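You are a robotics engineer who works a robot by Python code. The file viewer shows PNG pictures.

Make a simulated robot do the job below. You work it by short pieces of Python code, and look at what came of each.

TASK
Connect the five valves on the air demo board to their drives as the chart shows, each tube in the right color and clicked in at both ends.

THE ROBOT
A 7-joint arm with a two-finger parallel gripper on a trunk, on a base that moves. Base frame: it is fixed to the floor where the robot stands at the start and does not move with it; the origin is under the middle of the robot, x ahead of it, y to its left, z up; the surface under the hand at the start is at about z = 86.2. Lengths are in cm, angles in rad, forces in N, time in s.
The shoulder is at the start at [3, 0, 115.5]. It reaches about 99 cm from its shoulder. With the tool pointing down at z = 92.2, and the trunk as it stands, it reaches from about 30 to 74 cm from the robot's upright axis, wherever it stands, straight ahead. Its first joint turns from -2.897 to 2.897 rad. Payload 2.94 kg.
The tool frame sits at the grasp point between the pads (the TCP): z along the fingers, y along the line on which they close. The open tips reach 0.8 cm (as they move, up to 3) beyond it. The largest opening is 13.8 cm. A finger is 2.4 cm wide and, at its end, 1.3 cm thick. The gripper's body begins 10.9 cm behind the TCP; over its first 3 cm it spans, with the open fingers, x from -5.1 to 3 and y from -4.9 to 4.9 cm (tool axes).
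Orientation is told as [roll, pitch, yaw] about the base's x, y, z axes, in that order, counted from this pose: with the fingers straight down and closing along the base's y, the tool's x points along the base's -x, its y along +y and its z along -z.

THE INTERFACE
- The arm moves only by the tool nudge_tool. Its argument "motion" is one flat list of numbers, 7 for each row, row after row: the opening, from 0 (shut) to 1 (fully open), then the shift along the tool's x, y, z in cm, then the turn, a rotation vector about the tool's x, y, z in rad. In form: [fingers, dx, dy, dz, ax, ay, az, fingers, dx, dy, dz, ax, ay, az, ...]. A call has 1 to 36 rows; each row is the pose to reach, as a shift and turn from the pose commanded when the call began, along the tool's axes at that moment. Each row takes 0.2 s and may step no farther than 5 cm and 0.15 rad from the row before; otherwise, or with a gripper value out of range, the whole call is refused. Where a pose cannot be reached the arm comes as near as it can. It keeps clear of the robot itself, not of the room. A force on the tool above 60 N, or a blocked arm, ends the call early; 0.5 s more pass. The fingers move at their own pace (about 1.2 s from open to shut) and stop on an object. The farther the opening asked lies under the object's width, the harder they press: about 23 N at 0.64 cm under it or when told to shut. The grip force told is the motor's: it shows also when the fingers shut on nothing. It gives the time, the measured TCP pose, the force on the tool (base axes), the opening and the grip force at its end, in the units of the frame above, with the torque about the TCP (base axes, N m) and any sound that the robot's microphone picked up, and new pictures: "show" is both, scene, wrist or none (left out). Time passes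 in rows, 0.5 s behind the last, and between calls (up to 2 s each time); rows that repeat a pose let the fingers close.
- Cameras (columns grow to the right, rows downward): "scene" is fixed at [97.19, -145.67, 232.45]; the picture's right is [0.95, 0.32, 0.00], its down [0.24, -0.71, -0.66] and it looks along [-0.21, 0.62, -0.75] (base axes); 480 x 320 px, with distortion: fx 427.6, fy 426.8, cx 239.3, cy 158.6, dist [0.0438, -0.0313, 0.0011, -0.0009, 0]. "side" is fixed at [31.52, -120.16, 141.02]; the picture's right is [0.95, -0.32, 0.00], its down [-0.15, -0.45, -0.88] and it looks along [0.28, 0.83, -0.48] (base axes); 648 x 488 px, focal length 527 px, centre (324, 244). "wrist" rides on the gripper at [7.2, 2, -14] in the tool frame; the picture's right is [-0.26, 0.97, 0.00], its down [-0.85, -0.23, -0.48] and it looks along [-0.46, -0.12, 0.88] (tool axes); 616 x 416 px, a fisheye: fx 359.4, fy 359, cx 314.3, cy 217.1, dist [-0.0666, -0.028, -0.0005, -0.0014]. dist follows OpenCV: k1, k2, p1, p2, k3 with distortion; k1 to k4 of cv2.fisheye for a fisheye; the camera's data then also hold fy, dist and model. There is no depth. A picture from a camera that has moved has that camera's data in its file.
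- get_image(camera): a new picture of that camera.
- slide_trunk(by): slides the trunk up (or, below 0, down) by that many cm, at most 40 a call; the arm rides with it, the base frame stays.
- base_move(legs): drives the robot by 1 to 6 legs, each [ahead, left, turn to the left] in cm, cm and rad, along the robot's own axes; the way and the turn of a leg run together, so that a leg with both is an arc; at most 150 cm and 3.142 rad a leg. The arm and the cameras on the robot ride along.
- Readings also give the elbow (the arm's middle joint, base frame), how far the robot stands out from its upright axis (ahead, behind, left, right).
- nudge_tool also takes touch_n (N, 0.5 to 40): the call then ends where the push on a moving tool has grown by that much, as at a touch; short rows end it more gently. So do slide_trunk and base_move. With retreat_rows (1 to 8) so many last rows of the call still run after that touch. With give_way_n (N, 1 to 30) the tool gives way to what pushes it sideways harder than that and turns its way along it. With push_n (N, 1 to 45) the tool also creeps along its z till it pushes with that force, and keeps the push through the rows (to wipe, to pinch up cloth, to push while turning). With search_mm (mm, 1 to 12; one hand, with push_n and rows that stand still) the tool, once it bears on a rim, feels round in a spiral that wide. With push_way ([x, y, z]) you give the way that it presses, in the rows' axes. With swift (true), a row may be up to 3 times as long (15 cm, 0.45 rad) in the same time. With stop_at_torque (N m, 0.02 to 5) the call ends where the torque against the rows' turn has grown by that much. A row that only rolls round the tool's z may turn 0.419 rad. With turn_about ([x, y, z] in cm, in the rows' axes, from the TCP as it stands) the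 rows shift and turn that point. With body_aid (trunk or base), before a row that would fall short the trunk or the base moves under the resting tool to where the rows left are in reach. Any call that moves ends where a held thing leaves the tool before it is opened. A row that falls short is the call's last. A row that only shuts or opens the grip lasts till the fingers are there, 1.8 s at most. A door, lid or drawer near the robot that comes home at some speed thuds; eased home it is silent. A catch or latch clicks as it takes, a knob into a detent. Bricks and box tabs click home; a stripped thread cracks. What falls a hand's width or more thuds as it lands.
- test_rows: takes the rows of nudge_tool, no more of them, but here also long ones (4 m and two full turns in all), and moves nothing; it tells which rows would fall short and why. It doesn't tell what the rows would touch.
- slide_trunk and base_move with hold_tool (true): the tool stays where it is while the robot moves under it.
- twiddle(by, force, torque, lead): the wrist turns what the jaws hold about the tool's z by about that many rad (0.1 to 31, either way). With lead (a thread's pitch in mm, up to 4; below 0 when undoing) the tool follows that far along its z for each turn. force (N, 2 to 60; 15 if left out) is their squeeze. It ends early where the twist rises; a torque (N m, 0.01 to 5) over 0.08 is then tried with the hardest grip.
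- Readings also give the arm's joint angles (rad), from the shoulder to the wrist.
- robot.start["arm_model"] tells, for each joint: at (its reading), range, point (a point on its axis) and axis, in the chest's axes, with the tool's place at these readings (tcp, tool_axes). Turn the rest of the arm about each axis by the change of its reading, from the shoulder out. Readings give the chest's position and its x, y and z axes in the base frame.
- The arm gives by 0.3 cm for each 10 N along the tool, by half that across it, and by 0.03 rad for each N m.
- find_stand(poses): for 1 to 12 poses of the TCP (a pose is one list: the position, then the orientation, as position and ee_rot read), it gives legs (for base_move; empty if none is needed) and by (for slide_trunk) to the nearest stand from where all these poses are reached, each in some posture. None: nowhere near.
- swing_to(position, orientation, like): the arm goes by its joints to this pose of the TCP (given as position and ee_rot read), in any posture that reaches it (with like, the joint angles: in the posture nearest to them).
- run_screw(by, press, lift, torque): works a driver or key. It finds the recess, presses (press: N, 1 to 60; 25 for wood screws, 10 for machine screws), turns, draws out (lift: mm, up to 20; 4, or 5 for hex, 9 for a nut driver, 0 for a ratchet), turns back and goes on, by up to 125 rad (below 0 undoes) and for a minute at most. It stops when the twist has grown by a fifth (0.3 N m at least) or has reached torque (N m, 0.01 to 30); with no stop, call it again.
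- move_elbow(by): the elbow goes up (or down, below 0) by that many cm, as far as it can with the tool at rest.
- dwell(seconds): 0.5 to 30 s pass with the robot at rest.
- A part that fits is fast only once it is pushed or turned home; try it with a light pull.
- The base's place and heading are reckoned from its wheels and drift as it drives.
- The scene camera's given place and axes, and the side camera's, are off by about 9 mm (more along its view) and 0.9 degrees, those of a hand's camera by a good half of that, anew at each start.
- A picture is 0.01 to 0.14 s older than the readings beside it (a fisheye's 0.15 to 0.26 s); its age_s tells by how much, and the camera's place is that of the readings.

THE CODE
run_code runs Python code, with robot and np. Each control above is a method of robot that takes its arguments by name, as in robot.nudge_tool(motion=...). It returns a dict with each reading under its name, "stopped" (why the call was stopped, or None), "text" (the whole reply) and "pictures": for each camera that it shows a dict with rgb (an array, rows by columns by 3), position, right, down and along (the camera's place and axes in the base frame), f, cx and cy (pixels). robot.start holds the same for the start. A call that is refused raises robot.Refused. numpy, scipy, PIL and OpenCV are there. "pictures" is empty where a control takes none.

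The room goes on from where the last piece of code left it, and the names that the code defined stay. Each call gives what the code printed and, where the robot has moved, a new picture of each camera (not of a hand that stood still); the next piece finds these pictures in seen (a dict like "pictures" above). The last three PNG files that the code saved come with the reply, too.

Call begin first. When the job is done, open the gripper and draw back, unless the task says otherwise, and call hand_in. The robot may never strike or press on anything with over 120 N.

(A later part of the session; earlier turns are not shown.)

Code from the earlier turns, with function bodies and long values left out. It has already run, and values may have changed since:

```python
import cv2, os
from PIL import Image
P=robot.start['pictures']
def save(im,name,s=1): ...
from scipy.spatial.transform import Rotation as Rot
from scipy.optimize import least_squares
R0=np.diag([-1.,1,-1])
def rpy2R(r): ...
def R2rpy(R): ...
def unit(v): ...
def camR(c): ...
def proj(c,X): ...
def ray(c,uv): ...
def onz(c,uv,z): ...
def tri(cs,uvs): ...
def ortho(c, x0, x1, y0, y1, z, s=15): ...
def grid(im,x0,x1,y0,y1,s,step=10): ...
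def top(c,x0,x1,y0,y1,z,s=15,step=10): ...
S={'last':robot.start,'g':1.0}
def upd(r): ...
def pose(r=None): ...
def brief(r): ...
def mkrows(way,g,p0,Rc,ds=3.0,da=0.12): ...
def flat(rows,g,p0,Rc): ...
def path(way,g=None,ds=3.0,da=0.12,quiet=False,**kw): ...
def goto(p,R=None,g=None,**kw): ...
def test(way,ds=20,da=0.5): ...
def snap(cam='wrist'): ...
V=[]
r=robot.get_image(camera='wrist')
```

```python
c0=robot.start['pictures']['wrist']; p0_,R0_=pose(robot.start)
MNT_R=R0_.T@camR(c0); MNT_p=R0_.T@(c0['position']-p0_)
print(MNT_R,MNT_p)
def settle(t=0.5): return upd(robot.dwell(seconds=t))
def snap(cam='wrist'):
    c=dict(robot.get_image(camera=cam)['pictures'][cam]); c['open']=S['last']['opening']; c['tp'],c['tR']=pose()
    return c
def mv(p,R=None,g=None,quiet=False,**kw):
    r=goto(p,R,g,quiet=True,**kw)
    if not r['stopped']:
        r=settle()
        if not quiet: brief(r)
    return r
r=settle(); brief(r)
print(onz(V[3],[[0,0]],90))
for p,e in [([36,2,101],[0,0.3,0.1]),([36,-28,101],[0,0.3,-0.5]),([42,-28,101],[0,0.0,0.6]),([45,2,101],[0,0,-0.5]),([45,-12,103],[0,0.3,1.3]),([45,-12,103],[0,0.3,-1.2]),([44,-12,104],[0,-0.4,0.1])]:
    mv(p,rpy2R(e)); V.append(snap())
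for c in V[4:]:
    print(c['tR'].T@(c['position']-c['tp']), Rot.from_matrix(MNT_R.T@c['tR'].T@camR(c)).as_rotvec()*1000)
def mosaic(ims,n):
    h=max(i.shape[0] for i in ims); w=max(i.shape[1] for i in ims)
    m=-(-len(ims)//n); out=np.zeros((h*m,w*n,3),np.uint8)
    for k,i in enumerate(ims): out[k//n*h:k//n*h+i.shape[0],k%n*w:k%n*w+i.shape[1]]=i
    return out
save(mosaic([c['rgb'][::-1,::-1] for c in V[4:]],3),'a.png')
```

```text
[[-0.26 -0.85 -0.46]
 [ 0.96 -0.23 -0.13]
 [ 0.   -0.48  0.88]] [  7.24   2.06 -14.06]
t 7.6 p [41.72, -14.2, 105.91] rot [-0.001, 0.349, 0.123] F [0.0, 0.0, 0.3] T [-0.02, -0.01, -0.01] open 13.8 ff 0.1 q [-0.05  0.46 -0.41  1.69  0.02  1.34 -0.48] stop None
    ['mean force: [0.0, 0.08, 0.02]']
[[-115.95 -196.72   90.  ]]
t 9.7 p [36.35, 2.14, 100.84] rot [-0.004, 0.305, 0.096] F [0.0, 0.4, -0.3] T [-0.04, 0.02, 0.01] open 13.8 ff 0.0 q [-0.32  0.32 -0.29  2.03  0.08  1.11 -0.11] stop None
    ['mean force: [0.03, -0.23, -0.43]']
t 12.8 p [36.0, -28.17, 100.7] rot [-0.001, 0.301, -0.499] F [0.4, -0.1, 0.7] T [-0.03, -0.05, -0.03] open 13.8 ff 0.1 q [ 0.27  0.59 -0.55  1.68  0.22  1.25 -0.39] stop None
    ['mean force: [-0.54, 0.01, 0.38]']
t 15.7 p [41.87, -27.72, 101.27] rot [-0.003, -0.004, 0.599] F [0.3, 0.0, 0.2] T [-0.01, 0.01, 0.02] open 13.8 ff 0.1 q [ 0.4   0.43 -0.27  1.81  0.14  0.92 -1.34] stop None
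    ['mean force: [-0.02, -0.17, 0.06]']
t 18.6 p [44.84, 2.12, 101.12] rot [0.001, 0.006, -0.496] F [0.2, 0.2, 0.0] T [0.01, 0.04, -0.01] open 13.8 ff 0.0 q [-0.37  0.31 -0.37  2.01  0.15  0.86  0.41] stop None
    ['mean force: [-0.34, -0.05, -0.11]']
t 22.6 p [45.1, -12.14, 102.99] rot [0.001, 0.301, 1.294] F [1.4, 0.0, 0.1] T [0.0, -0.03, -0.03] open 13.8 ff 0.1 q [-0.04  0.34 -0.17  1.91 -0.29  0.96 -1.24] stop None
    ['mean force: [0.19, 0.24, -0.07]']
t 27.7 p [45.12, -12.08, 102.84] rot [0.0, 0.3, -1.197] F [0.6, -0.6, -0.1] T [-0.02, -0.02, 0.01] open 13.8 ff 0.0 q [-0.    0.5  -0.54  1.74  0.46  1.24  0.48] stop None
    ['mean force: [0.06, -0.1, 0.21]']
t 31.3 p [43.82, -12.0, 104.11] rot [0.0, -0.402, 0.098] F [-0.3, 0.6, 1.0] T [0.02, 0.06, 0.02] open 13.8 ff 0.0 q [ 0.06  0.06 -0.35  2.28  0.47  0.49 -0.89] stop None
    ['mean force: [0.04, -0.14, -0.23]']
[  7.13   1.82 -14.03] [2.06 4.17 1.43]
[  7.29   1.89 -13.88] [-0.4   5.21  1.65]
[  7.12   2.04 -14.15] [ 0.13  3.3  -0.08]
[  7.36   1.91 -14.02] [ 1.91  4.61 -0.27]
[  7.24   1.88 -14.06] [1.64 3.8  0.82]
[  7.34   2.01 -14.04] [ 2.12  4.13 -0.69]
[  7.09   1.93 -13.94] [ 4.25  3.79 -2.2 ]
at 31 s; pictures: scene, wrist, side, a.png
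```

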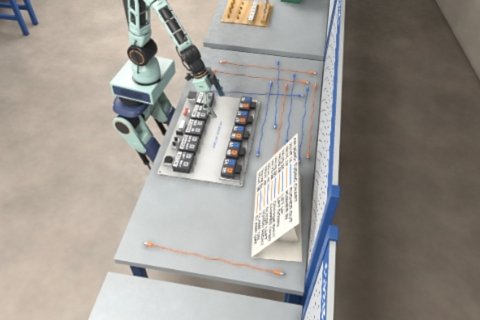

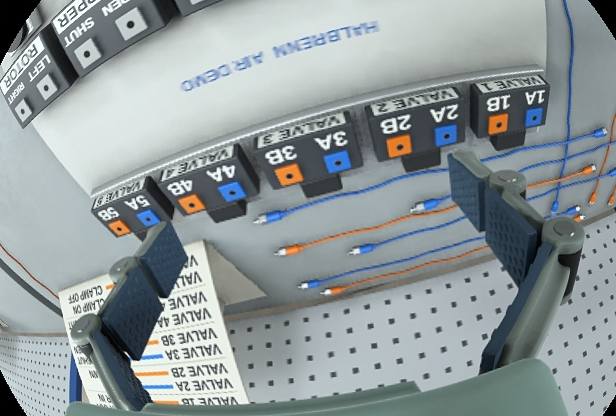

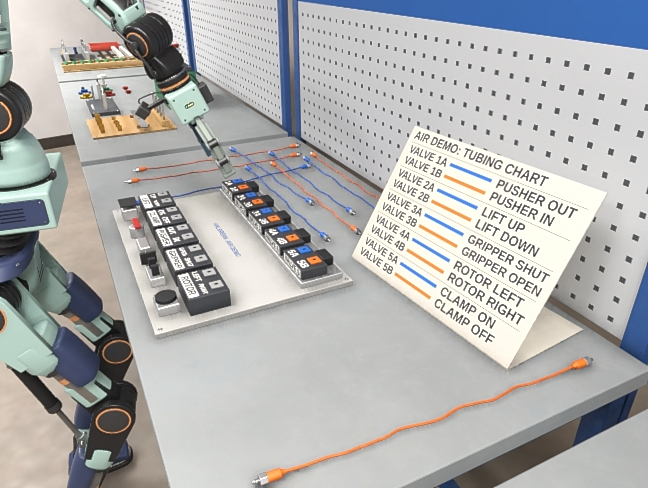

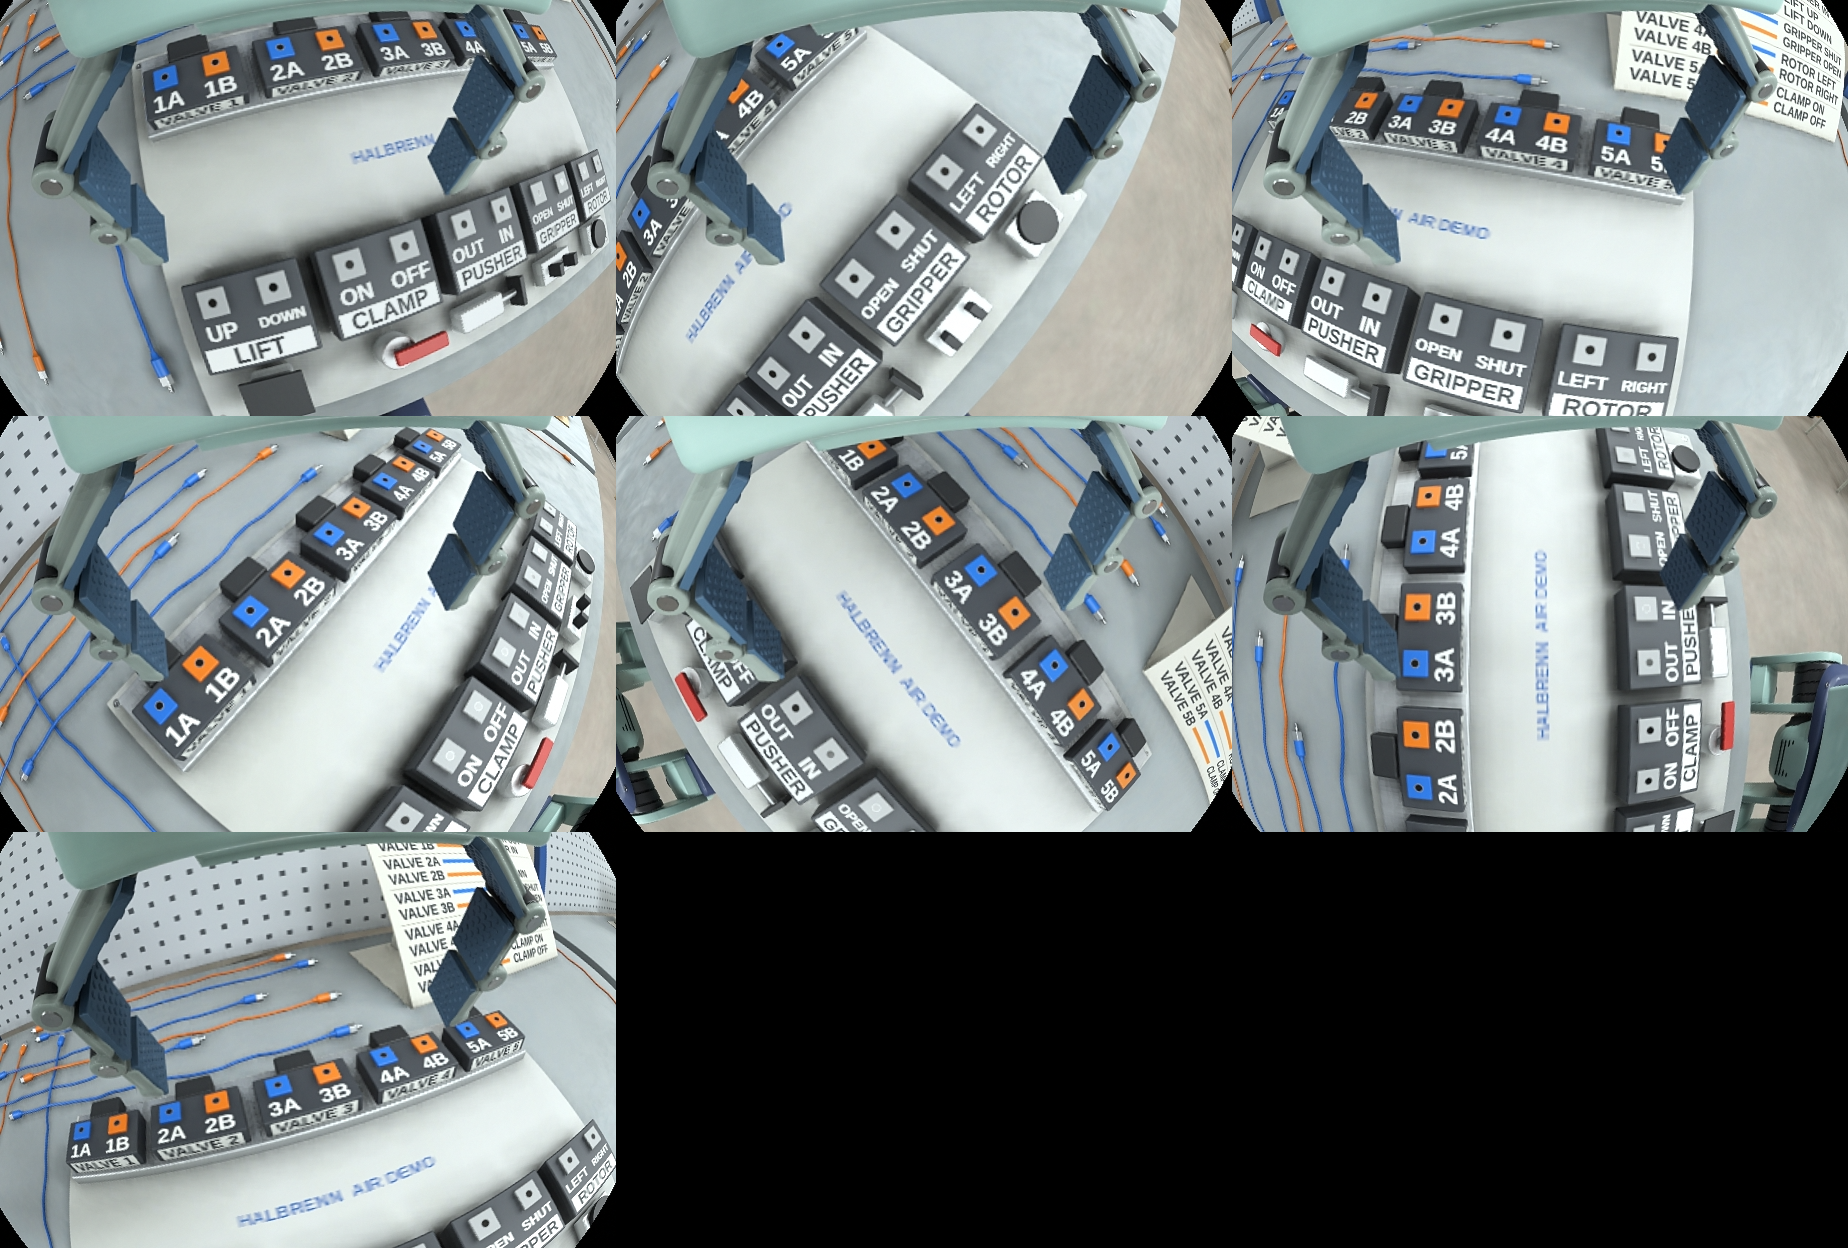

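```python
for i in range(6):
    r=settle(); c=snap()
    print(r['position'],r['ee_rot'],r['robot x, y, heading'],r['chest position'],c['position'],c['tR'].T@(c['position']-c['tp']),Rot.from_matrix(MNT_R.T@c['tR'].T@camR(c)).as_rotvec()*1000)
print(r['text'])
```

```text
[43.83, -12.0, 104.11] [0.0, -0.402, 0.098] [-0.42, 0.05, -0.004] [0.01, -0.02, 115.63] [ 31.71 -11.25 114.16] [  7.1    1.93 -13.94] [ 4.34  3.55 -1.71]
[43.83, -12.0, 104.11] [0.0, -0.402, 0.098] [-0.42, 0.05, -0.004] [0.01, -0.02, 115.63] [ 31.71 -11.25 114.16] [  7.1    1.93 -13.94] [ 4.34  3.55 -1.71]
[43.83, -12.0, 104.11] [0.0, -0.402, 0.098] [-0.42, 0.05, -0.004] [0.01, -0.02, 115.63] [ 31.71 -11.25 114.16] [  7.1    1.93 -13.94] [ 4.34  3.55 -1.71]
[43.83, -12.0, 104.11] [0.0, -0.402, 0.098] [-0.42, 0.05, -0.004] [0.01, -0.02, 115.63] [ 31.71 -11.25 114.16] [  7.1    1.93 -13.94] [ 4.34  3.51 -1.68]
[43.83, -12.0, 104.11] [0.0, -0.402, 0.098] [-0.42, 0.05, -0.004] [0.01, -0.02, 115.63] [ 31.71 -11.25 114.16] [  7.1    1.93 -13.94] [ 4.34  3.55 -1.71]
[43.83, -12.0, 104.11] [0.0, -0.402, 0.098] [-0.42, 0.05, -0.004] [0.01, -0.02, 115.63] [ 31.71 -11.25 114.16] [  7.1    1.93 -13.94] [ 4.34  3.55 -1.71]
clock: 34.3
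position: [43.83, -12.0, 104.11]
ee_rot: [0.0, -0.402, 0.098]
contact_force: [-0.6, -0.5, -0.5]
mean force: [-0.06, 0.02, 0.05]
wrist_torque: [0.0, 0.02, -0.04]
opening: 13.8
finger_force: 0.0
joint angles: [0.059, 0.063, -0.354, 2.285, 0.468, 0.487, -0.89]
elbow: [8.3, -1.67, 151.1]
trunk travel left (down, up): [-37.5, 7.9]
robot x, y, heading: [-0.42, 0.05, -0.004]
stands out: [46.1, 28.3, 28.3, 28.3]
chest position: [0.01, -0.02, 115.63]
chest axes: [[1.0, 0.0, 0.0], [0.0, 1.0, 0.0], [0.0, 0.0, 1.0]]
at 34 s; pictures: scene, wrist, side
```

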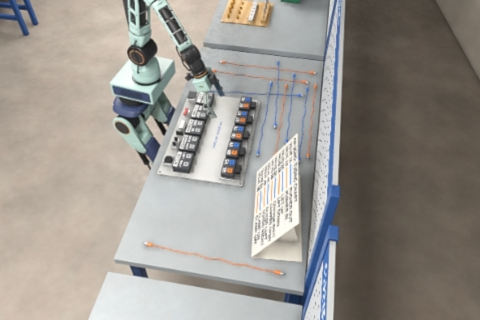

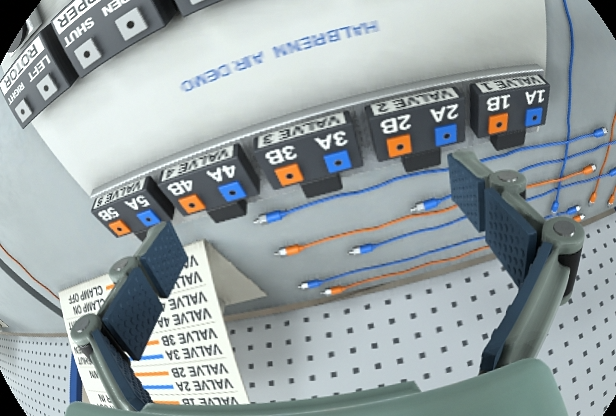

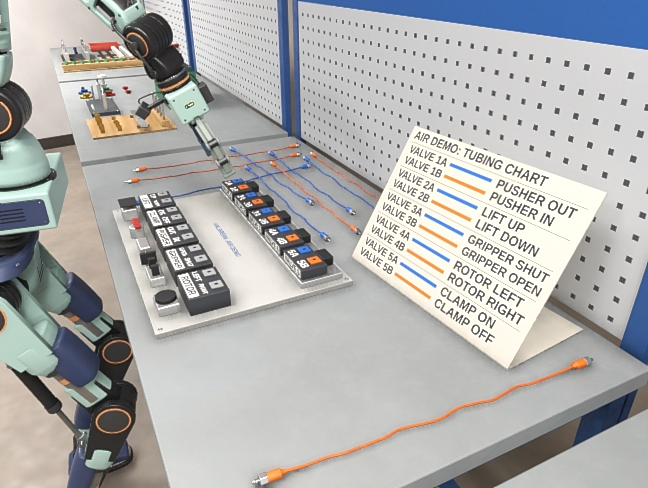

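```python
def un(u,v,s=2): return np.array([615-((u+.5)/s-.5),415-((v+.5)/s-.5)])
for n,a,b,c_ in [('3A',(662,306),(306,289),(453,212)),('4A',(809,259),(479,268),(664,169)),('IN',(893,566),(363,620),(653,594)),('ON',(628,693),(120,610),(329,666)),('RIGHT',(1110,421),(821,579),(1017,467))]:
    print(n,tri(V[1:4],[un(*a),un(*b),un(*c_)]))
```

```text
3A (array([54.02, -9.92, 89.99]), [0.9, 1.8, 1.1])
4A (array([ 55.36, -20.45,  89.99]), [1.3, 2.2, 0.7])
IN (array([ 35.25, -17.04,  89.94]), [1.7, 2.9, 1.2])
ON (array([33.29, -1.84, 89.95]), [1.1, 1.8, 1.2])
RIGHT (array([ 37.95, -38.04,  90.14]), [1.2, 3.2, 1.3])
at 34 s; pictures: none, as the robot has not moved
```

```python
names=['1A','1B','2A','2B','3A','3B','4A','4B','5A','5B','UP','DOWN','ON','OFF','OUT','IN','OPEN','SHUT','LEFT','RIGHT']
th=0.127; ex=np.array([np.cos(th),np.sin(th),0]); ey=np.array([-np.sin(th),np.cos(th),0])
PORT={}
for i,n in enumerate(names):
    k=i%10; off=-(k//2-2)*10.6-(k%2)*4.6
    PORT[n]=(np.array([54.02,-9.92,90.]) if i<10 else np.array([34.65,-12.4,90.]))+ey*off
def patch(c,X,h=2.2,s=20,ax=None,ay=None):
    ax=ex if ax is None else ax; ay=ey if ay is None else ay
    t=(np.arange(int(2*h*s)+1)/s-h)
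    A,B=np.meshgrid(-t,-t,indexing='ij')
    uv=proj(c,X+A.reshape(-1,1)*ax+B.reshape(-1,1)*ay).astype(np.float32)
    return cv2.remap(c['rgb'],uv[:,0].reshape(A.shape),uv[:,1].reshape(A.shape),cv2.INTER_CUBIC)
save(mosaic([patch(c,PORT[n]) for c in V for n in names],20),'a.png')
```

```text
at 34 s; pictures: a.png
```

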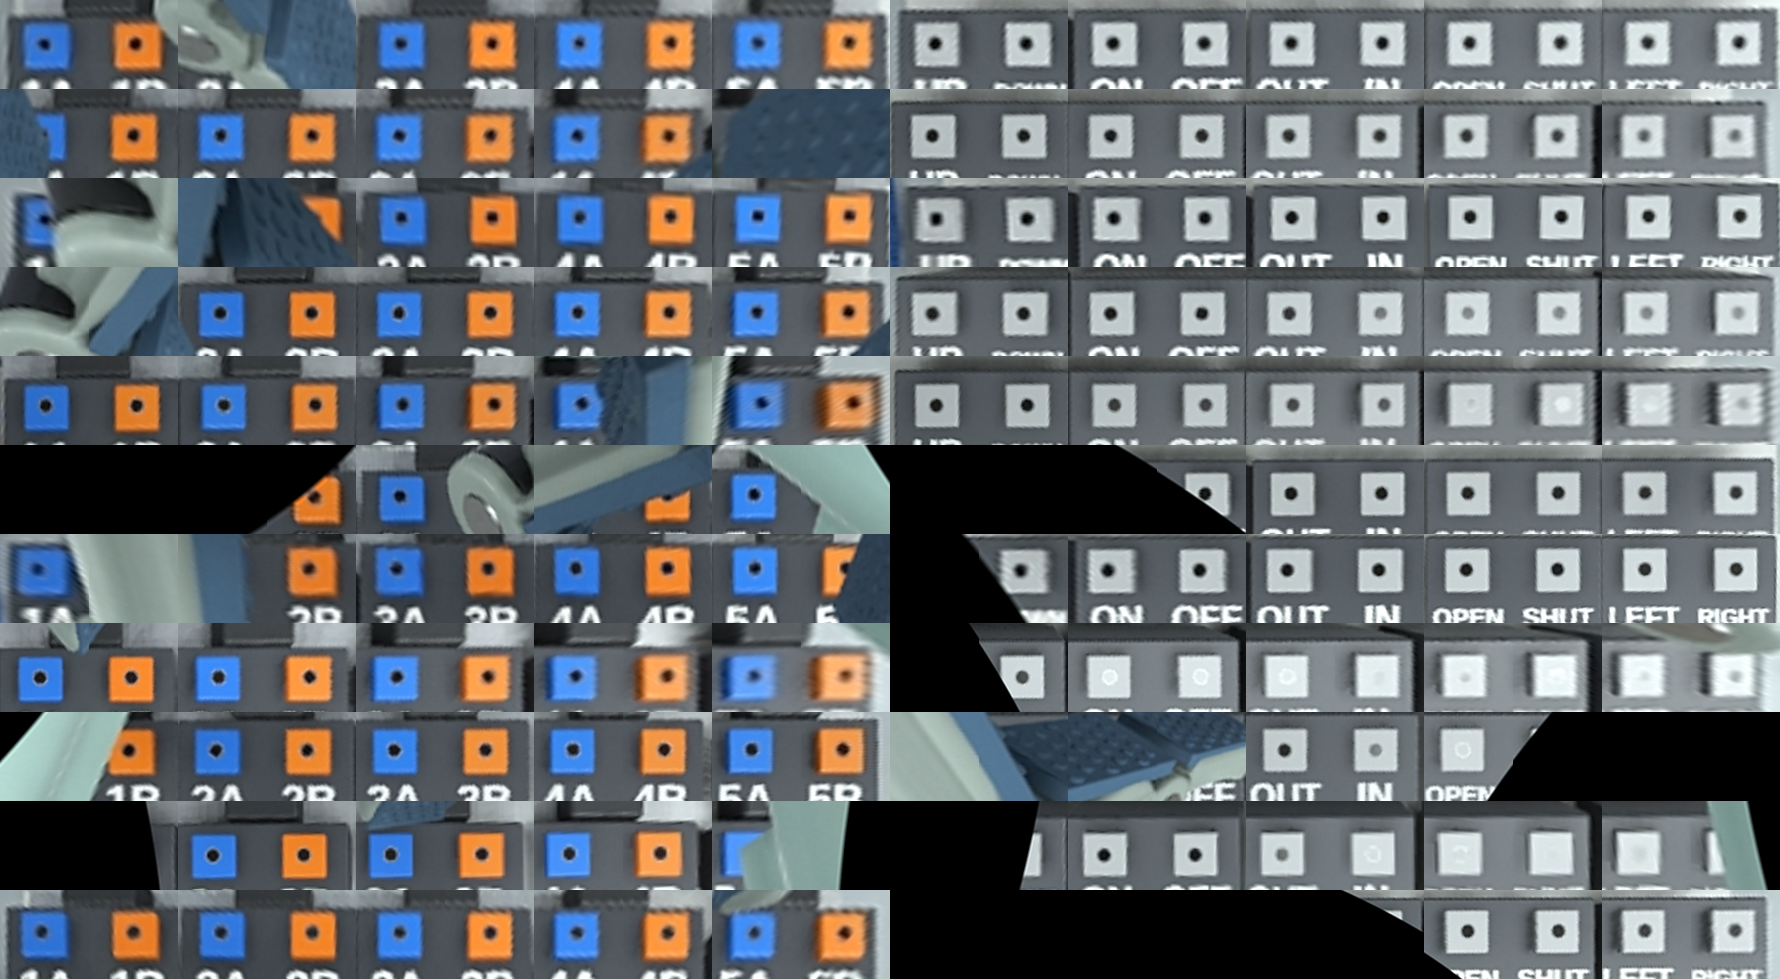

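```python
from scipy import ndimage as ndi
def finddot(c,X,n=None,rad=0.8):
    h=2.2;s=20
    im=patch(c,X,h,s).astype(float); v=im.max(2)
    yy,xx=np.mgrid[:v.shape[0],:v.shape[1]]; c0=h*s
    sm=ndi.gaussian_filter(v,3)-ndi.gaussian_filter(v,8)
    sm[np.hypot(yy-c0,xx-c0)>rad*s]=1e9
    i,j=np.unravel_index(sm.argmin(),sm.shape); y,x=float(i),float(j)
    for it in range(4):
        rr=np.hypot(yy-y,xx-x); ring=v[(rr>12)&(rr<17)]; bg=np.median(ring)
        if bg<140 or ring.min()<0.72*bg or v[rr<3].mean()>0.75*bg: return None
        w=np.clip(bg*0.85-v,0,None)*(rr<11); y=(w*yy).sum()/w.sum(); x=(w*xx).sum()/w.sum()
    Xw=X+(c0-y)/s*ex+(c0-x)/s*ey
    return proj(c,Xw)[0]
OBS=[]
for vi,c in enumerate(V):
    for n in names:
        uv=finddot(c,PORT[n])
        if uv is not None: OBS.append((vi,n,uv))
print(len(OBS))
def corr(c,d,mode='cam'):
    c=dict(c)
    if mode=='cam':
        R=camR(c); p=np.array(c['position'])
    else:
        R=c['tR']@MNT_R; p=c['tp']+c['tR']@MNT_p
    p=p+R@d[:3]; R=R@Rot.from_rotvec(d[3:6]).as_matrix()
    c['position']=p; c['right'],c['down'],c['along']=R.T
    return c
def ba(mode,views):
    ob=[o for o in OBS if o[0] in views]
    def f(x):
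        X=x[6:].reshape(20,3); out=[]
        for vi in views:
            o=[q for q in ob if q[0]==vi]
            out.append((proj(corr(V[vi],x[:6],mode),X[[names.index(q[1]) for q in o]])-np.array([q[2] for q in o])).ravel())
        return np.concatenate(out)
    s=least_squares(f,np.r_[np.zeros(6),np.array([PORT[n] for n in names]).ravel()],loss='soft_l1',f_scale=0.5)
    return s,f(s.x)
for mode,views in [('cam',range(11)),('cam',range(4,11)),('tool',range(4,11))]:
    s,res=ba(mode,list(views)); print(mode,res.std(),s.x[:3],s.x[3:6]*1000)
    if len(views)==11: sA=s; print(s.x[6:].reshape(20,3))
```

```text
154
cam 0.48075067339278155 [ 0.36  0.06 -0.32] [ 1.64  3.66 -9.32]
[[ 50.96  11.65  90.29]
 [ 51.59   7.01  90.29]
 [ 52.4    1.17  90.32]
 [ 53.05  -3.48  90.33]
 [ 53.88  -9.33  90.3 ]
 [ 54.53 -13.99  90.3 ]
 [ 55.35 -19.84  90.3 ]
 [ 56.01 -24.5   90.29]
 [ 56.77 -30.34  90.34]
 [ 57.46 -35.05  90.3 ]
 [ 31.66   8.98  90.28]
 [ 32.3    4.32  90.4 ]
 [ 33.13  -1.53  90.36]
 [ 33.77  -6.17  90.35]
 [ 34.57 -12.01  90.32]
 [ 35.22 -16.67  90.32]
 [ 36.04 -22.52  90.35]
 [ 36.69 -27.17  90.35]
 [ 37.51 -33.01  90.34]
 [ 38.16 -37.68  90.32]]
cam 0.45112651709067536 [ 0.38  0.13 -0.3 ] [  4.02   3.47 -10.07]
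tool 0.39474956912895837 [-0.01  0.05 -0.28] [ 3.72 13.48 -6.9 ]
at 34 s; pictures: none, as the robot has not moved
```

```python
def board(b):
    x0,y0,z0,t,pitch,pair,row,dy,dz=b
    e1=np.array([np.cos(t),np.sin(t),0]); e2=np.array([-np.sin(t),np.cos(t),0]); out=[]
    for i in range(20):
        k=i%10; off=-(k//2-2)*pitch-(k%2-.5)*pair
        out.append(np.array([x0,y0,z0])+e2*off+(i>=10)*(-row*e1+dy*e2+np.array([0,0,dz])))
    return np.array(out)
b0=np.array([54.2,-11.66,90.3,0.138,10.6,4.7,19.5,0,0])
def fit(mode,views,sp=0.08,sr=0.002):
    def f(x):
        X=board(x[6:15]); out=[]
        for k,vi in enumerate(views):
            o=[q for q in OBS if q[0]==vi]; d=x[15+6*k:21+6*k]
            out.append((proj(corr(V[vi],x[:6]+d,mode),X[[names.index(q[1]) for q in o]])-np.array([q[2] for q in o])).ravel()/0.15)
            out.append(np.r_[d[:3]/sp,d[3:]/sr])
        out.append(np.r_[x[:3]/0.4,x[3:6]/0.008])
        return np.concatenate(out)
    s=least_squares(f,np.r_[np.zeros(6),b0,np.zeros(6*len(views))],loss='soft_l1',f_scale=2,x_scale='jac')
    cov=np.linalg.inv(s.jac.T@s.jac)
    print(mode,'cost',s.cost,'mount',s.x[:3],s.x[3:6]*1000,'board',np.round(s.x[6:15],3).tolist()); print(' sd',np.sqrt(np.diag(cov))[:15].round(3).tolist())
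    D=s.x[15:].reshape(-1,6); print(np.c_[D[:,:3]*10,D[:,3:]*1000])
    return s
s1=fit('cam',list(range(4,11))); s2=fit('tool',list(range(4,11))); s3=fit('cam',list(range(11)))
```

```text
cam cost 20.755896773361425 mount [ 0.36  0.02 -0.28] [ 0.54  4.13 -8.79] board [54.193, -11.65, 90.303, 0.139, 10.589, 4.695, 19.472, 0.007, -0.004]
 sd [0.058, 0.065, 0.136, 0.001, 0.001, 0.002, 0.062, 0.056, 0.14, 0.002, 0.029, 0.013, 0.053, 0.006, 0.028]
[[ 0.3  -0.24 -0.14  0.07  0.15 -0.71]
 [ 0.1   0.4  -1.1   0.67  0.13  0.1 ]
 [ 0.08 -0.54  0.52  0.88  0.25 -0.32]
 [ 0.1   0.65  0.59  0.09  0.24  0.08]
 [-0.6  -0.11  0.35 -1.24 -0.3  -1.45]
 [-0.46  0.05  0.19  0.26 -0.75  1.52]
 [ 0.59 -0.2  -0.69 -0.74  0.52  0.3 ]]
tool cost 20.174122206108596 mount [ 0.17 -0.02 -0.16] [ 2.64  8.52 -9.7 ] board [54.181, -11.712, 90.118, 0.14, 10.623, 4.71, 19.533, 0.008, 0.006]
 sd [0.058, 0.064, 0.134, 0.001, 0.001, 0.002, 0.063, 0.055, 0.138, 0.002, 0.03, 0.014, 0.056, 0.006, 0.028]
[[-0.15  0.47  0.45  0.25 -0.05  0.54]
 [-0.67  0.35  0.15 -0.79  0.04  1.29]
 [ 0.84  0.13 -0.52 -0.54 -0.03 -0.29]
 [-0.15 -0.53  0.01  0.63  0.03 -0.59]
 [-0.46 -0.32 -0.01 -1.31 -0.19 -0.67]
 [ 0.17 -0.02 -0.19  0.49 -0.25  0.83]
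 [ 0.53 -0.1   0.04  1.44  0.93 -1.69]]
cam cost 30.00317370599133 mount [ 0.36  0.02 -0.31] [ 0.56  3.96 -8.54] board [54.202, -11.652, 90.324, 0.138, 10.599, 4.7, 19.484, 0.009, -0.006]
 sd [0.055, 0.061, 0.125, 0.001, 0.001, 0.002, 0.057, 0.052, 0.126, 0.002, 0.023, 0.01, 0.042, 0.004, 0.025]
[[-0.13 -0.07  0.08  0.34  1.17  0.02]
 [-0.09  0.17  0.22  0.86 -1.22 -2.36]
 [ 0.12 -0.42  0.21 -0.35  1.84  1.92]
 [-0.11  0.18  0.61 -0.32 -1.45 -1.09]
 [ 0.51 -0.21 -0.33  0.09  0.06 -0.43]
 [-0.    0.4  -1.31  0.74  0.03  0.27]
 [-0.   -0.48  0.33  1.    0.27 -0.14]
 [ 0.25  0.63  0.41 -0.18  0.27  0.34]
 [-0.53 -0.11  0.16 -1.4  -0.59 -1.26]
 [-0.52 -0.   -0.01  0.14 -0.51  1.88]
 [ 0.64 -0.04 -0.81 -0.94  0.44  0.34]]
at 34 s; pictures: none, as the robot has not moved
```

```python
MNT_p=np.mean([c['tR'].T@(c['position']-c['tp']) for c in V[4:]]+[MNT_p],0)
MNT_R=Rot.from_matrix([c['tR'].T@camR(c) for c in V[4:]]+[MNT_R]).mean().as_matrix()
def fuse(c):
    Rc=camR(c)@MNT_R.T; pc=c['position']-Rc@MNT_p
    R=Rot.from_matrix([Rc,c['tR']]).mean().as_matrix(); return (pc+c['tp'])/2,R
_corr=corr
def corr(c,d,mode='fuse'):
    if mode=='fuse':
        c=dict(c); c['tp'],c['tR']=fuse(c); return _corr(c,d,'tool')
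    return _corr(c,d,mode)
s4=fit('fuse',list(range(4,11)),0.04,0.0012)
DM=s4.x[:6].copy(); BD=np.array([*s4.x[6:10],10.6,4.7,19.5,0,0])
PORT=dict(zip(names,board(BD))); th=BD[3]; ex=np.array([np.cos(th),np.sin(th),0]); ey=np.array([-np.sin(th),np.cos(th),0]); ez=np.array([0,0,1.])
def look():
    c=snap(); d=corr(c,DM); d['raw']=c; return d
def show(c,name='a.png',s=2): save(c['rgb'][::-1,::-1].copy(),name,s)
mv([52,25,108],rpy2R([0,0,0.3])); A=look()
mv([66,22,102],rpy2R([0,0.2,0.3])); B=look()
mv([68,-8,98],rpy2R([0,0.2,0.3])); C=look()
show(A,'a.png');show(B,'b.png');show(C,'c.png')
```

```text
fuse cost 22.341091165898384 mount [ 0.3  -0.   -0.27] [ 0.78  4.84 -9.83] board [54.191, -11.681, 90.234, 0.14, 10.609, 4.703, 19.507, 0.008, -0.002]
 sd [0.035, 0.038, 0.077, 0.001, 0.001, 0.001, 0.035, 0.031, 0.079, 0.001, 0.016, 0.008, 0.03, 0.006, 0.02]
[[ 0.05 -0.02  0.13  0.11 -0.08 -0.08]
 [-0.24  0.37 -0.41 -0.43 -0.11  0.7 ]
 [ 0.37 -0.13  0.06  0.18  0.15 -0.26]
 [-0.04  0.03  0.28  0.33  0.18 -0.16]
 [-0.49 -0.14  0.14 -0.8  -0.45 -1.03]
 [-0.1  -0.   -0.    0.3  -0.54  1.14]
 [ 0.5  -0.07 -0.25  0.28  1.02 -0.45]]
t 38.0 p [52.1, 24.99, 108.07] rot [-0.004, -0.002, 0.302] F [0.9, 0.6, -0.5] T [0.0, 0.02, 0.01] open 13.8 ff 0.0 q [-0.55  0.53 -0.1   1.41  0.05  1.2   0.13] stop None
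    ['mean force: [0.29, 0.21, 0.27]']
t 40.2 p [64.26, 22.44, 102.91] rot [0.002, 0.173, 0.303] F [-0.3, -0.1, 0.3] T [0.01, -0.02, -0.02] open 13.8 ff 0.1 q [-0.35  1.25 -0.02  0.23  0.03  1.83  0.04] stop None
    ['mean force: [-0.07, -0.24, -0.04]']
t 43.3 p [67.87, -7.95, 97.47] rot [0.005, 0.202, 0.304] F [0.5, -0.3, -0.8] T [0.02, -0.04, 0.02] open 13.8 ff 0.0 q [ 0.06  1.24 -0.12  0.43  0.04  1.67 -0.42] stop None
    ['mean force: [-0.46, 0.02, -0.17]']
at 43 s; pictures: scene, wrist, side, a.png, b.png, c.png
```

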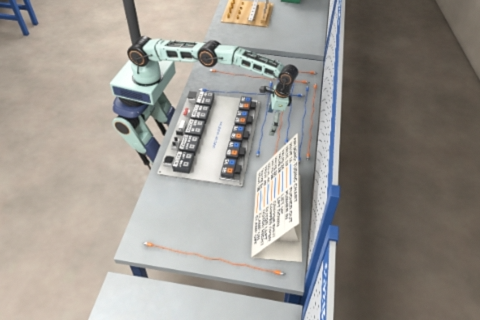

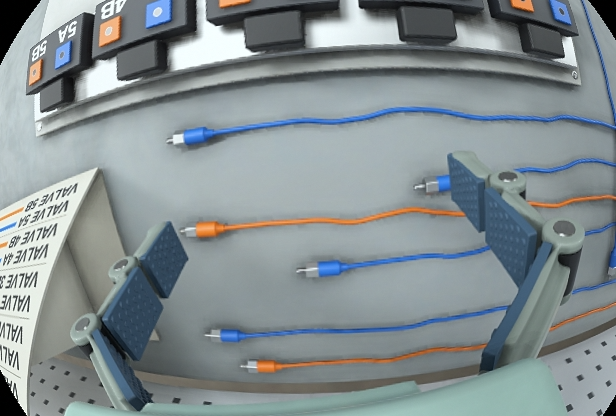

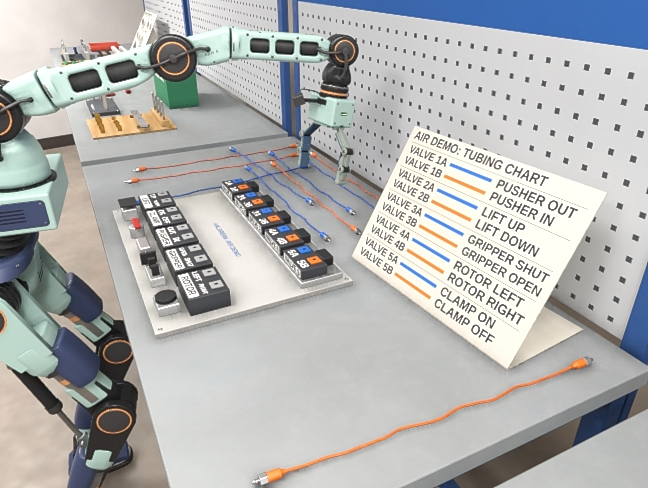

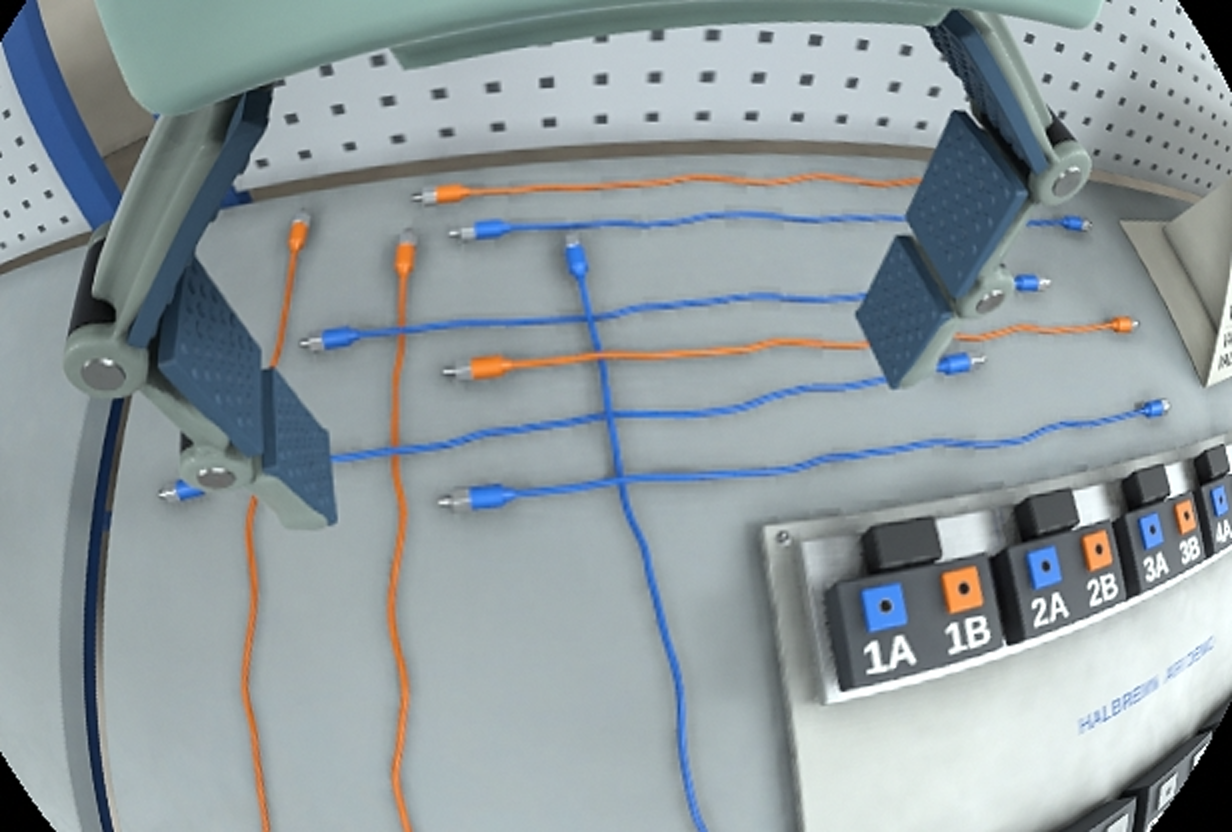

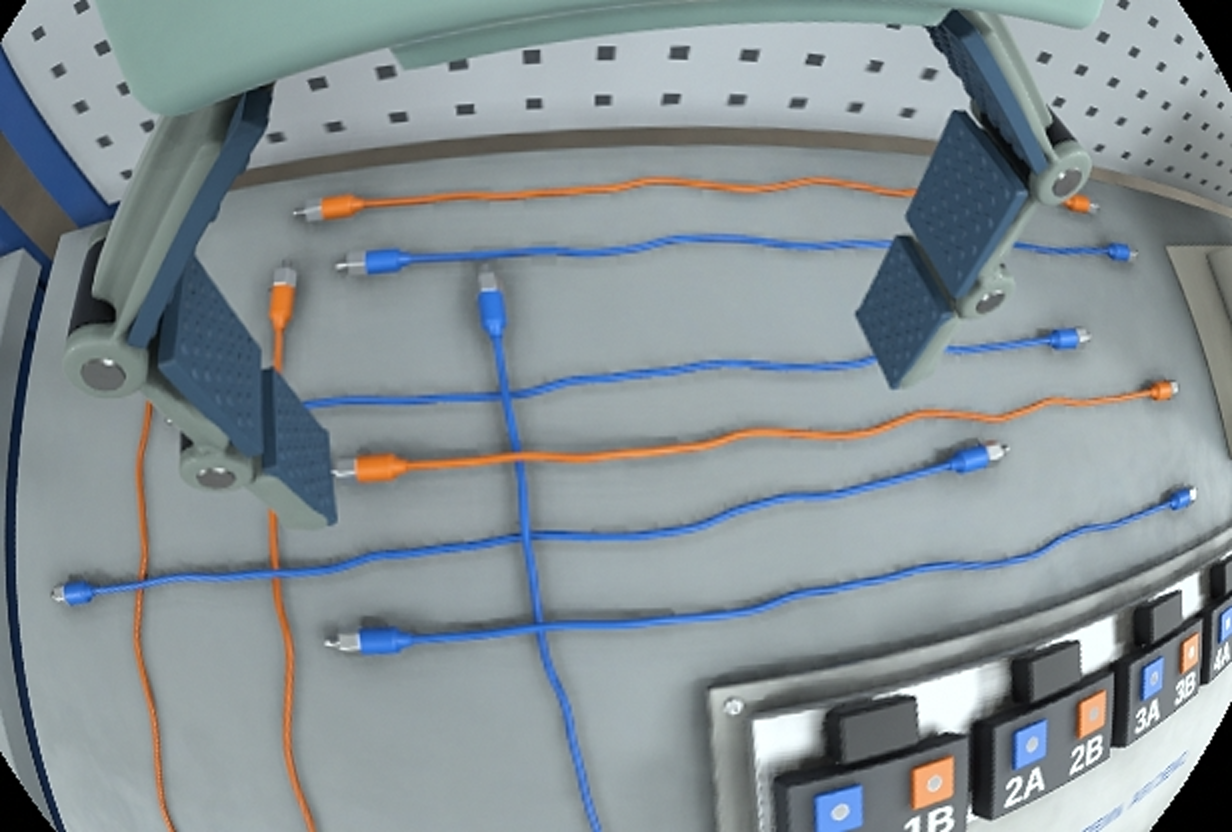

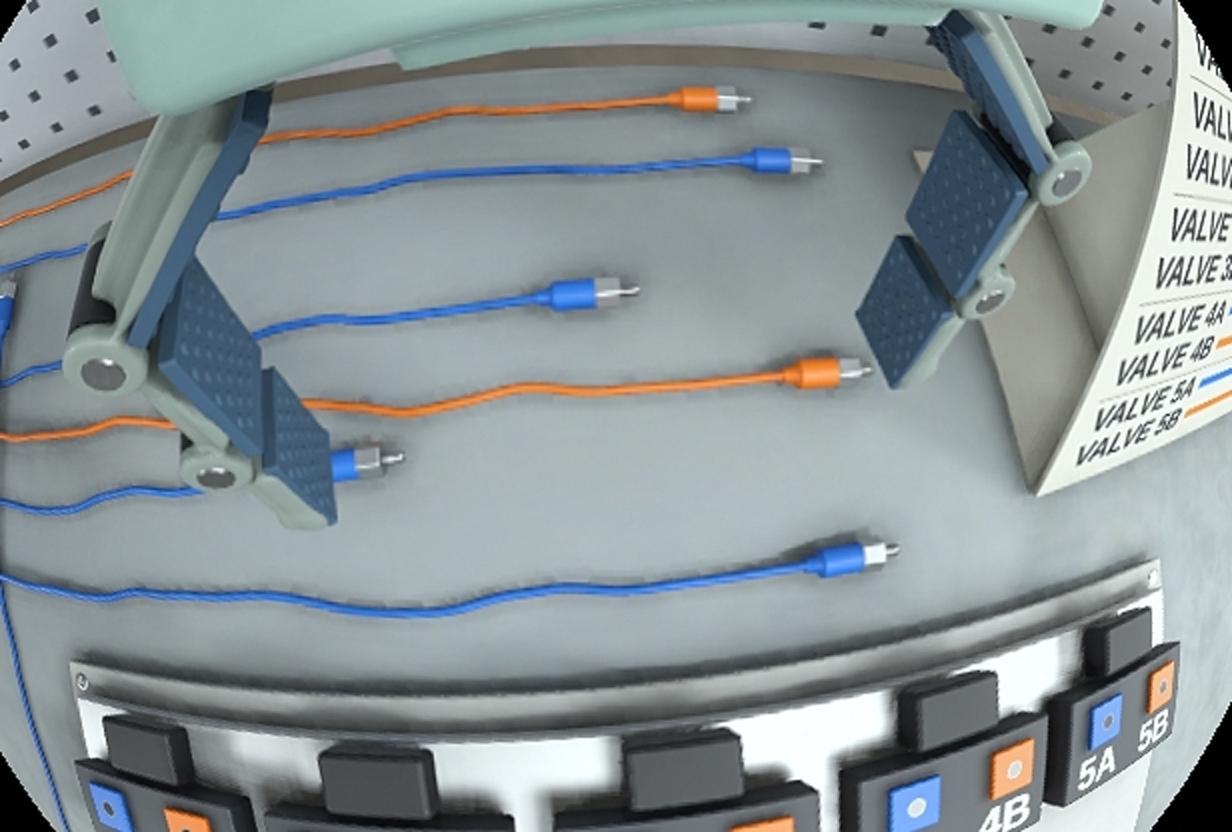

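```python
save(top(C,60,78,-24,2,86.9,50,2),'a.png')
save(top(B,50,85,0,50,86.5,28,5),'b.png')
AM=robot.start['arm_model']; q_at=np.array(AM['at']); QR=np.array(AM['range']); AP=np.array(AM['point']); AA=np.array([unit(a) for a in AM['axis']])
def fk(q,chest=None,full=False):
    if chest is None: chest=np.array(S['last']['chest position']); CR=np.array(S['last']['chest axes']).T
    else: CR=np.eye(3)
    R=np.eye(3); t=np.zeros(3); pts=[]; axs=[]
    for i in range(7):
        pts.append(R@AP[i]+t); axs.append(R@AA[i])
        Ri=cv2.Rodrigues(AA[i]*(q[i]-q_at[i]))[0]
        t=t+R@(AP[i]-Ri@AP[i]); R=R@Ri
    p=CR@(R@np.array(AM['tcp'])+t)+chest; Rt=CR@R@np.array(AM['tool_axes']).T
    if full: return p,Rt,np.array(pts)@CR.T+chest,np.array(axs)@CR.T
    return p,Rt
print(fk(S['last']['joint angles'])[0],S['last']['position'],S['last']['chest position'])
print(fk(np.zeros(7),full=True))
```

```text
[67.77 -7.91 97.41] [67.87, -7.95, 97.47] [0.03, -0.04, 115.2]
(array([  3.02,  -0.04, 213.39]), array([[ 1.,  0., -0.],
       [-0.,  1., -0.],
       [ 0.,  0.,  1.]]), array([[  3.03,  -0.04, 101.2 ],
       [  3.03,  -0.04, 115.2 ],
       [  3.03,  -0.04, 126.  ],
       [  6.45,  -0.04, 151.2 ],
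       [  3.03,  -0.04, 162.39],
       [  3.02,  -0.04, 186.19],
       [  3.02,  -0.04, 193.19]]), array([[ 0.,  0., -1.],
       [-0.,  1.,  0.],
       [-0.,  0.,  1.],
       [ 0.,  1.,  0.],
       [-0., -0.,  1.],
       [ 0.,  1.,  0.],
       [-0., -0.,  1.]]))
at 43 s; pictures: a.png, b.png
```

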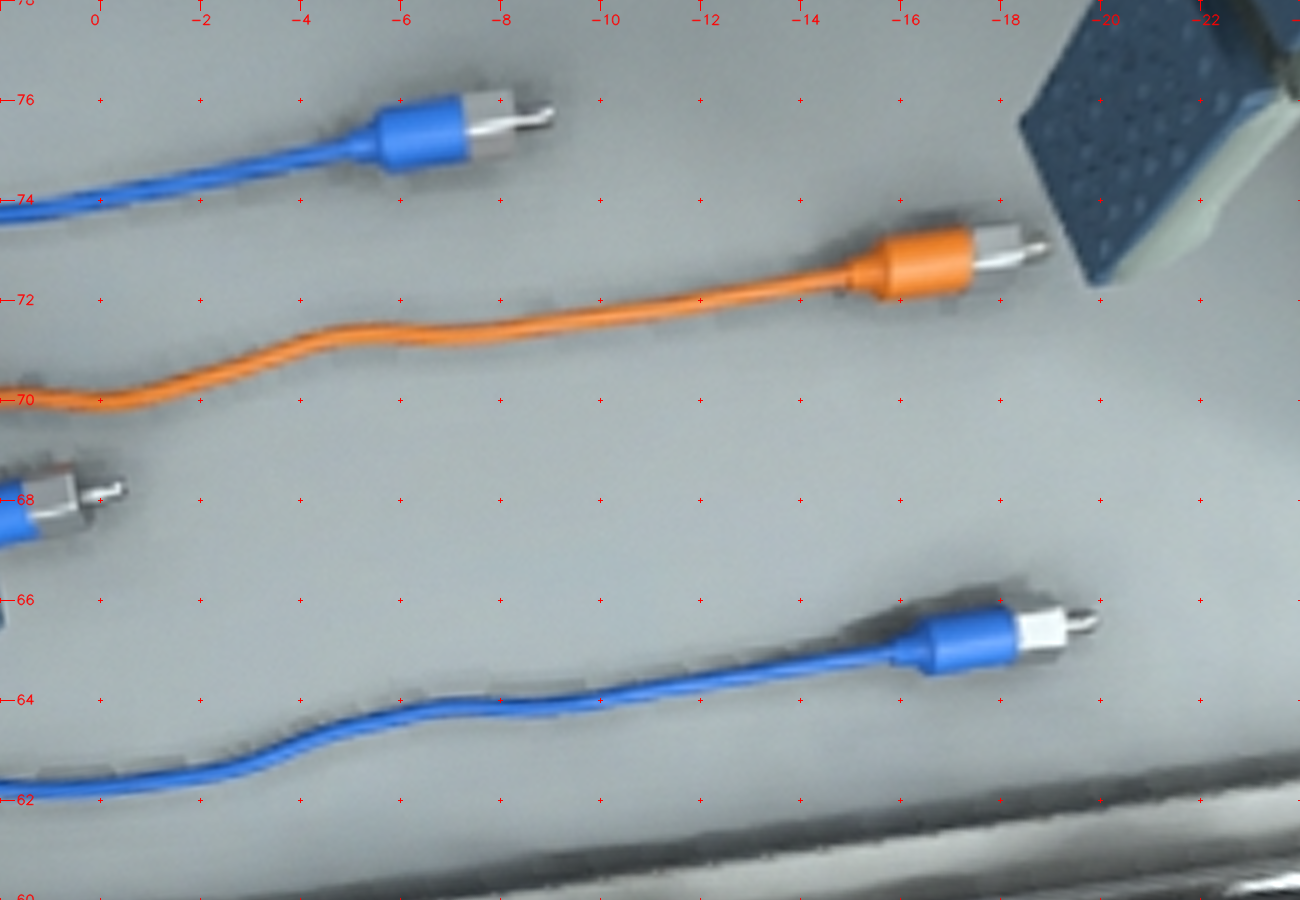

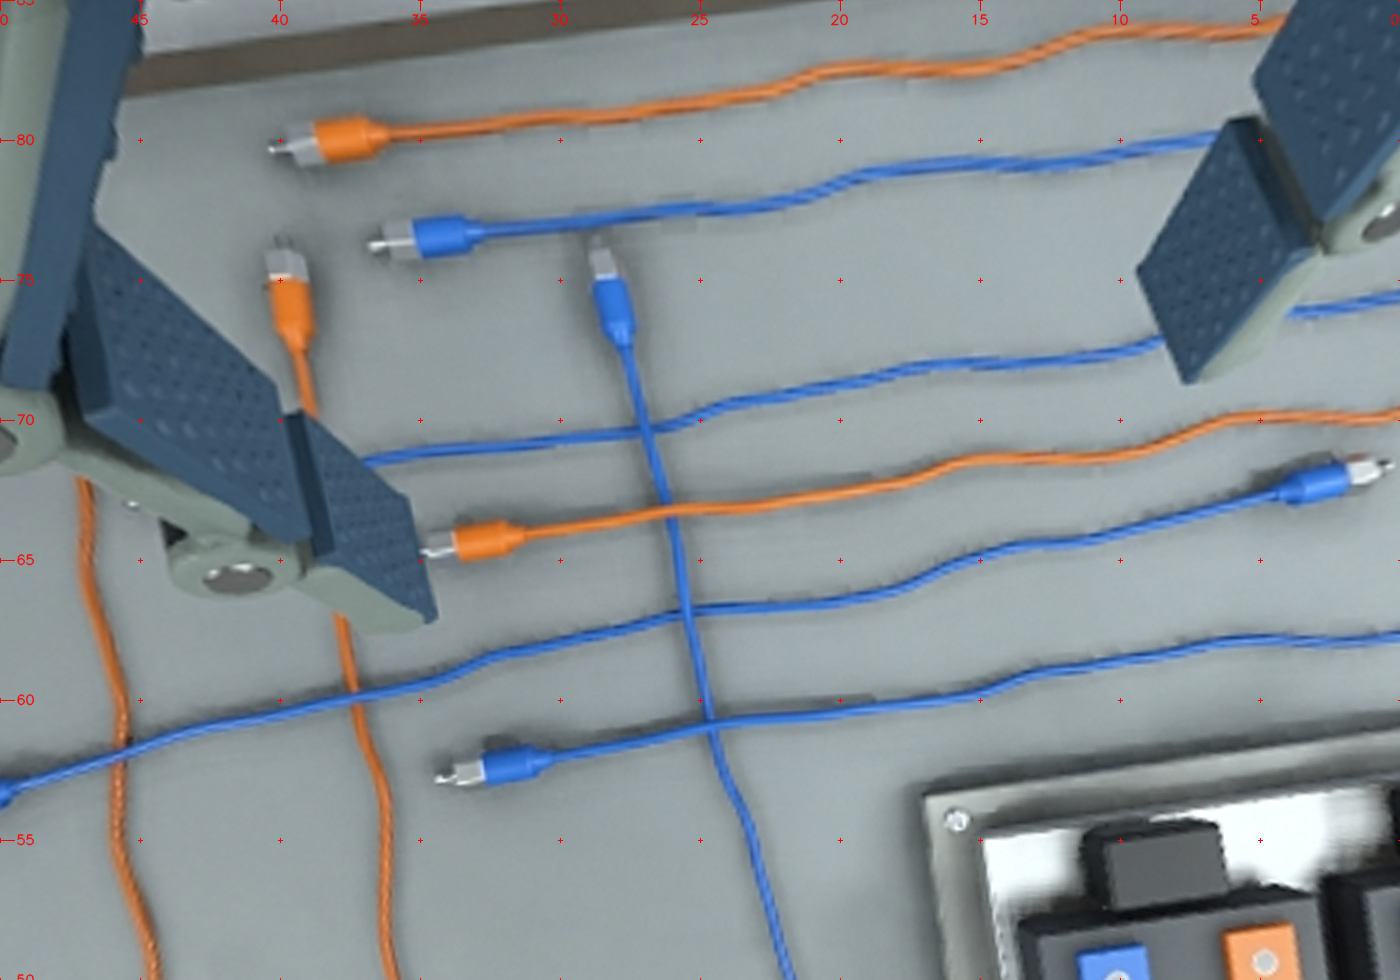

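```python
mv([45,-10,108],rpy2R([0,0,0]))
mv([38,-53,100],rpy2R([0,0,0]))
def grip(g,n=1,quiet=False):
    S['g']=g; r=upd(robot.nudge_tool(motion=[float(g),0,0,0,0,0,0]*n)); 
    if not quiet: brief(r)
    return r
F={}
for g in [0.25,0.1,0.0]:
    grip(g); settle(); F[g]=(look(),snap('side'))
save(mosaic([F[g][0]['rgb'][::-1,::-1] for g in F],2),'a.png',1.5)
save(F[0.0][1]['rgb'][100:400,100:400],'b.png',4)
```

```text
t 46.2 p [45.02, -9.85, 108.14] rot [-0.002, -0.004, -0.004] F [-0.6, -0.7, 0.0] T [-0.02, 0.01, 0.06] open 13.8 ff 0.1 q [ 0.05  0.22 -0.2   1.88  0.05  1.05 -0.27] stop None
    ['mean force: [-0.06, -0.05, 0.09]']
t 50.1 p [37.93, -52.7, 100.02] rot [-0.002, -0.002, -0.004] F [-0.4, -0.2, 0.5] T [0.01, 0.04, -0.01] open 13.8 ff 0.0 q [ 0.83  0.87 -0.31  1.09  0.25  1.21 -1.12] stop None
    ['mean force: [-0.18, 0.25, 0.32]']
t 51.2 p [37.94, -52.7, 100.01] rot [-0.003, 0.004, -0.005] F [0.5, -0.2, -0.6] T [0.01, 0.02, 0.02] open 3.44 ff 0.1 q [ 0.82  0.87 -0.31  1.09  0.25  1.22 -1.11] stop None
    ['mean force: [-0.2, -0.13, 0.28]', "joints allow a turn about the tool's z of: [4.363, -2.094]"]
t 52.3 p [37.94, -52.7, 100.0] rot [-0.003, 0.004, -0.005] F [0.9, 0.1, 0.3] T [0.0, 0.01, -0.01] open 1.45 ff 0.6 q [ 0.82  0.87 -0.31  1.09  0.25  1.22 -1.11] stop None
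    ['mean force: [0.13, 0.01, 0.34]', "joints allow a turn about the tool's z of: [4.363, -2.094]"]
t 53.4 p [37.94, -52.7, 100.0] rot [-0.003, 0.004, -0.005] F [0.5, 0.4, -0.3] T [0.02, -0.03, 0.0] open 0.0 ff 17.4 q [ 0.82  0.87 -0.31  1.09  0.25  1.22 -1.11] stop None
    ['mean force: [0.08, -0.3, 0.16]', "joints allow a turn about the tool's z of: [4.363, -2.094]"]
at 54 s; pictures: scene, wrist, side, a.png, b.png
```

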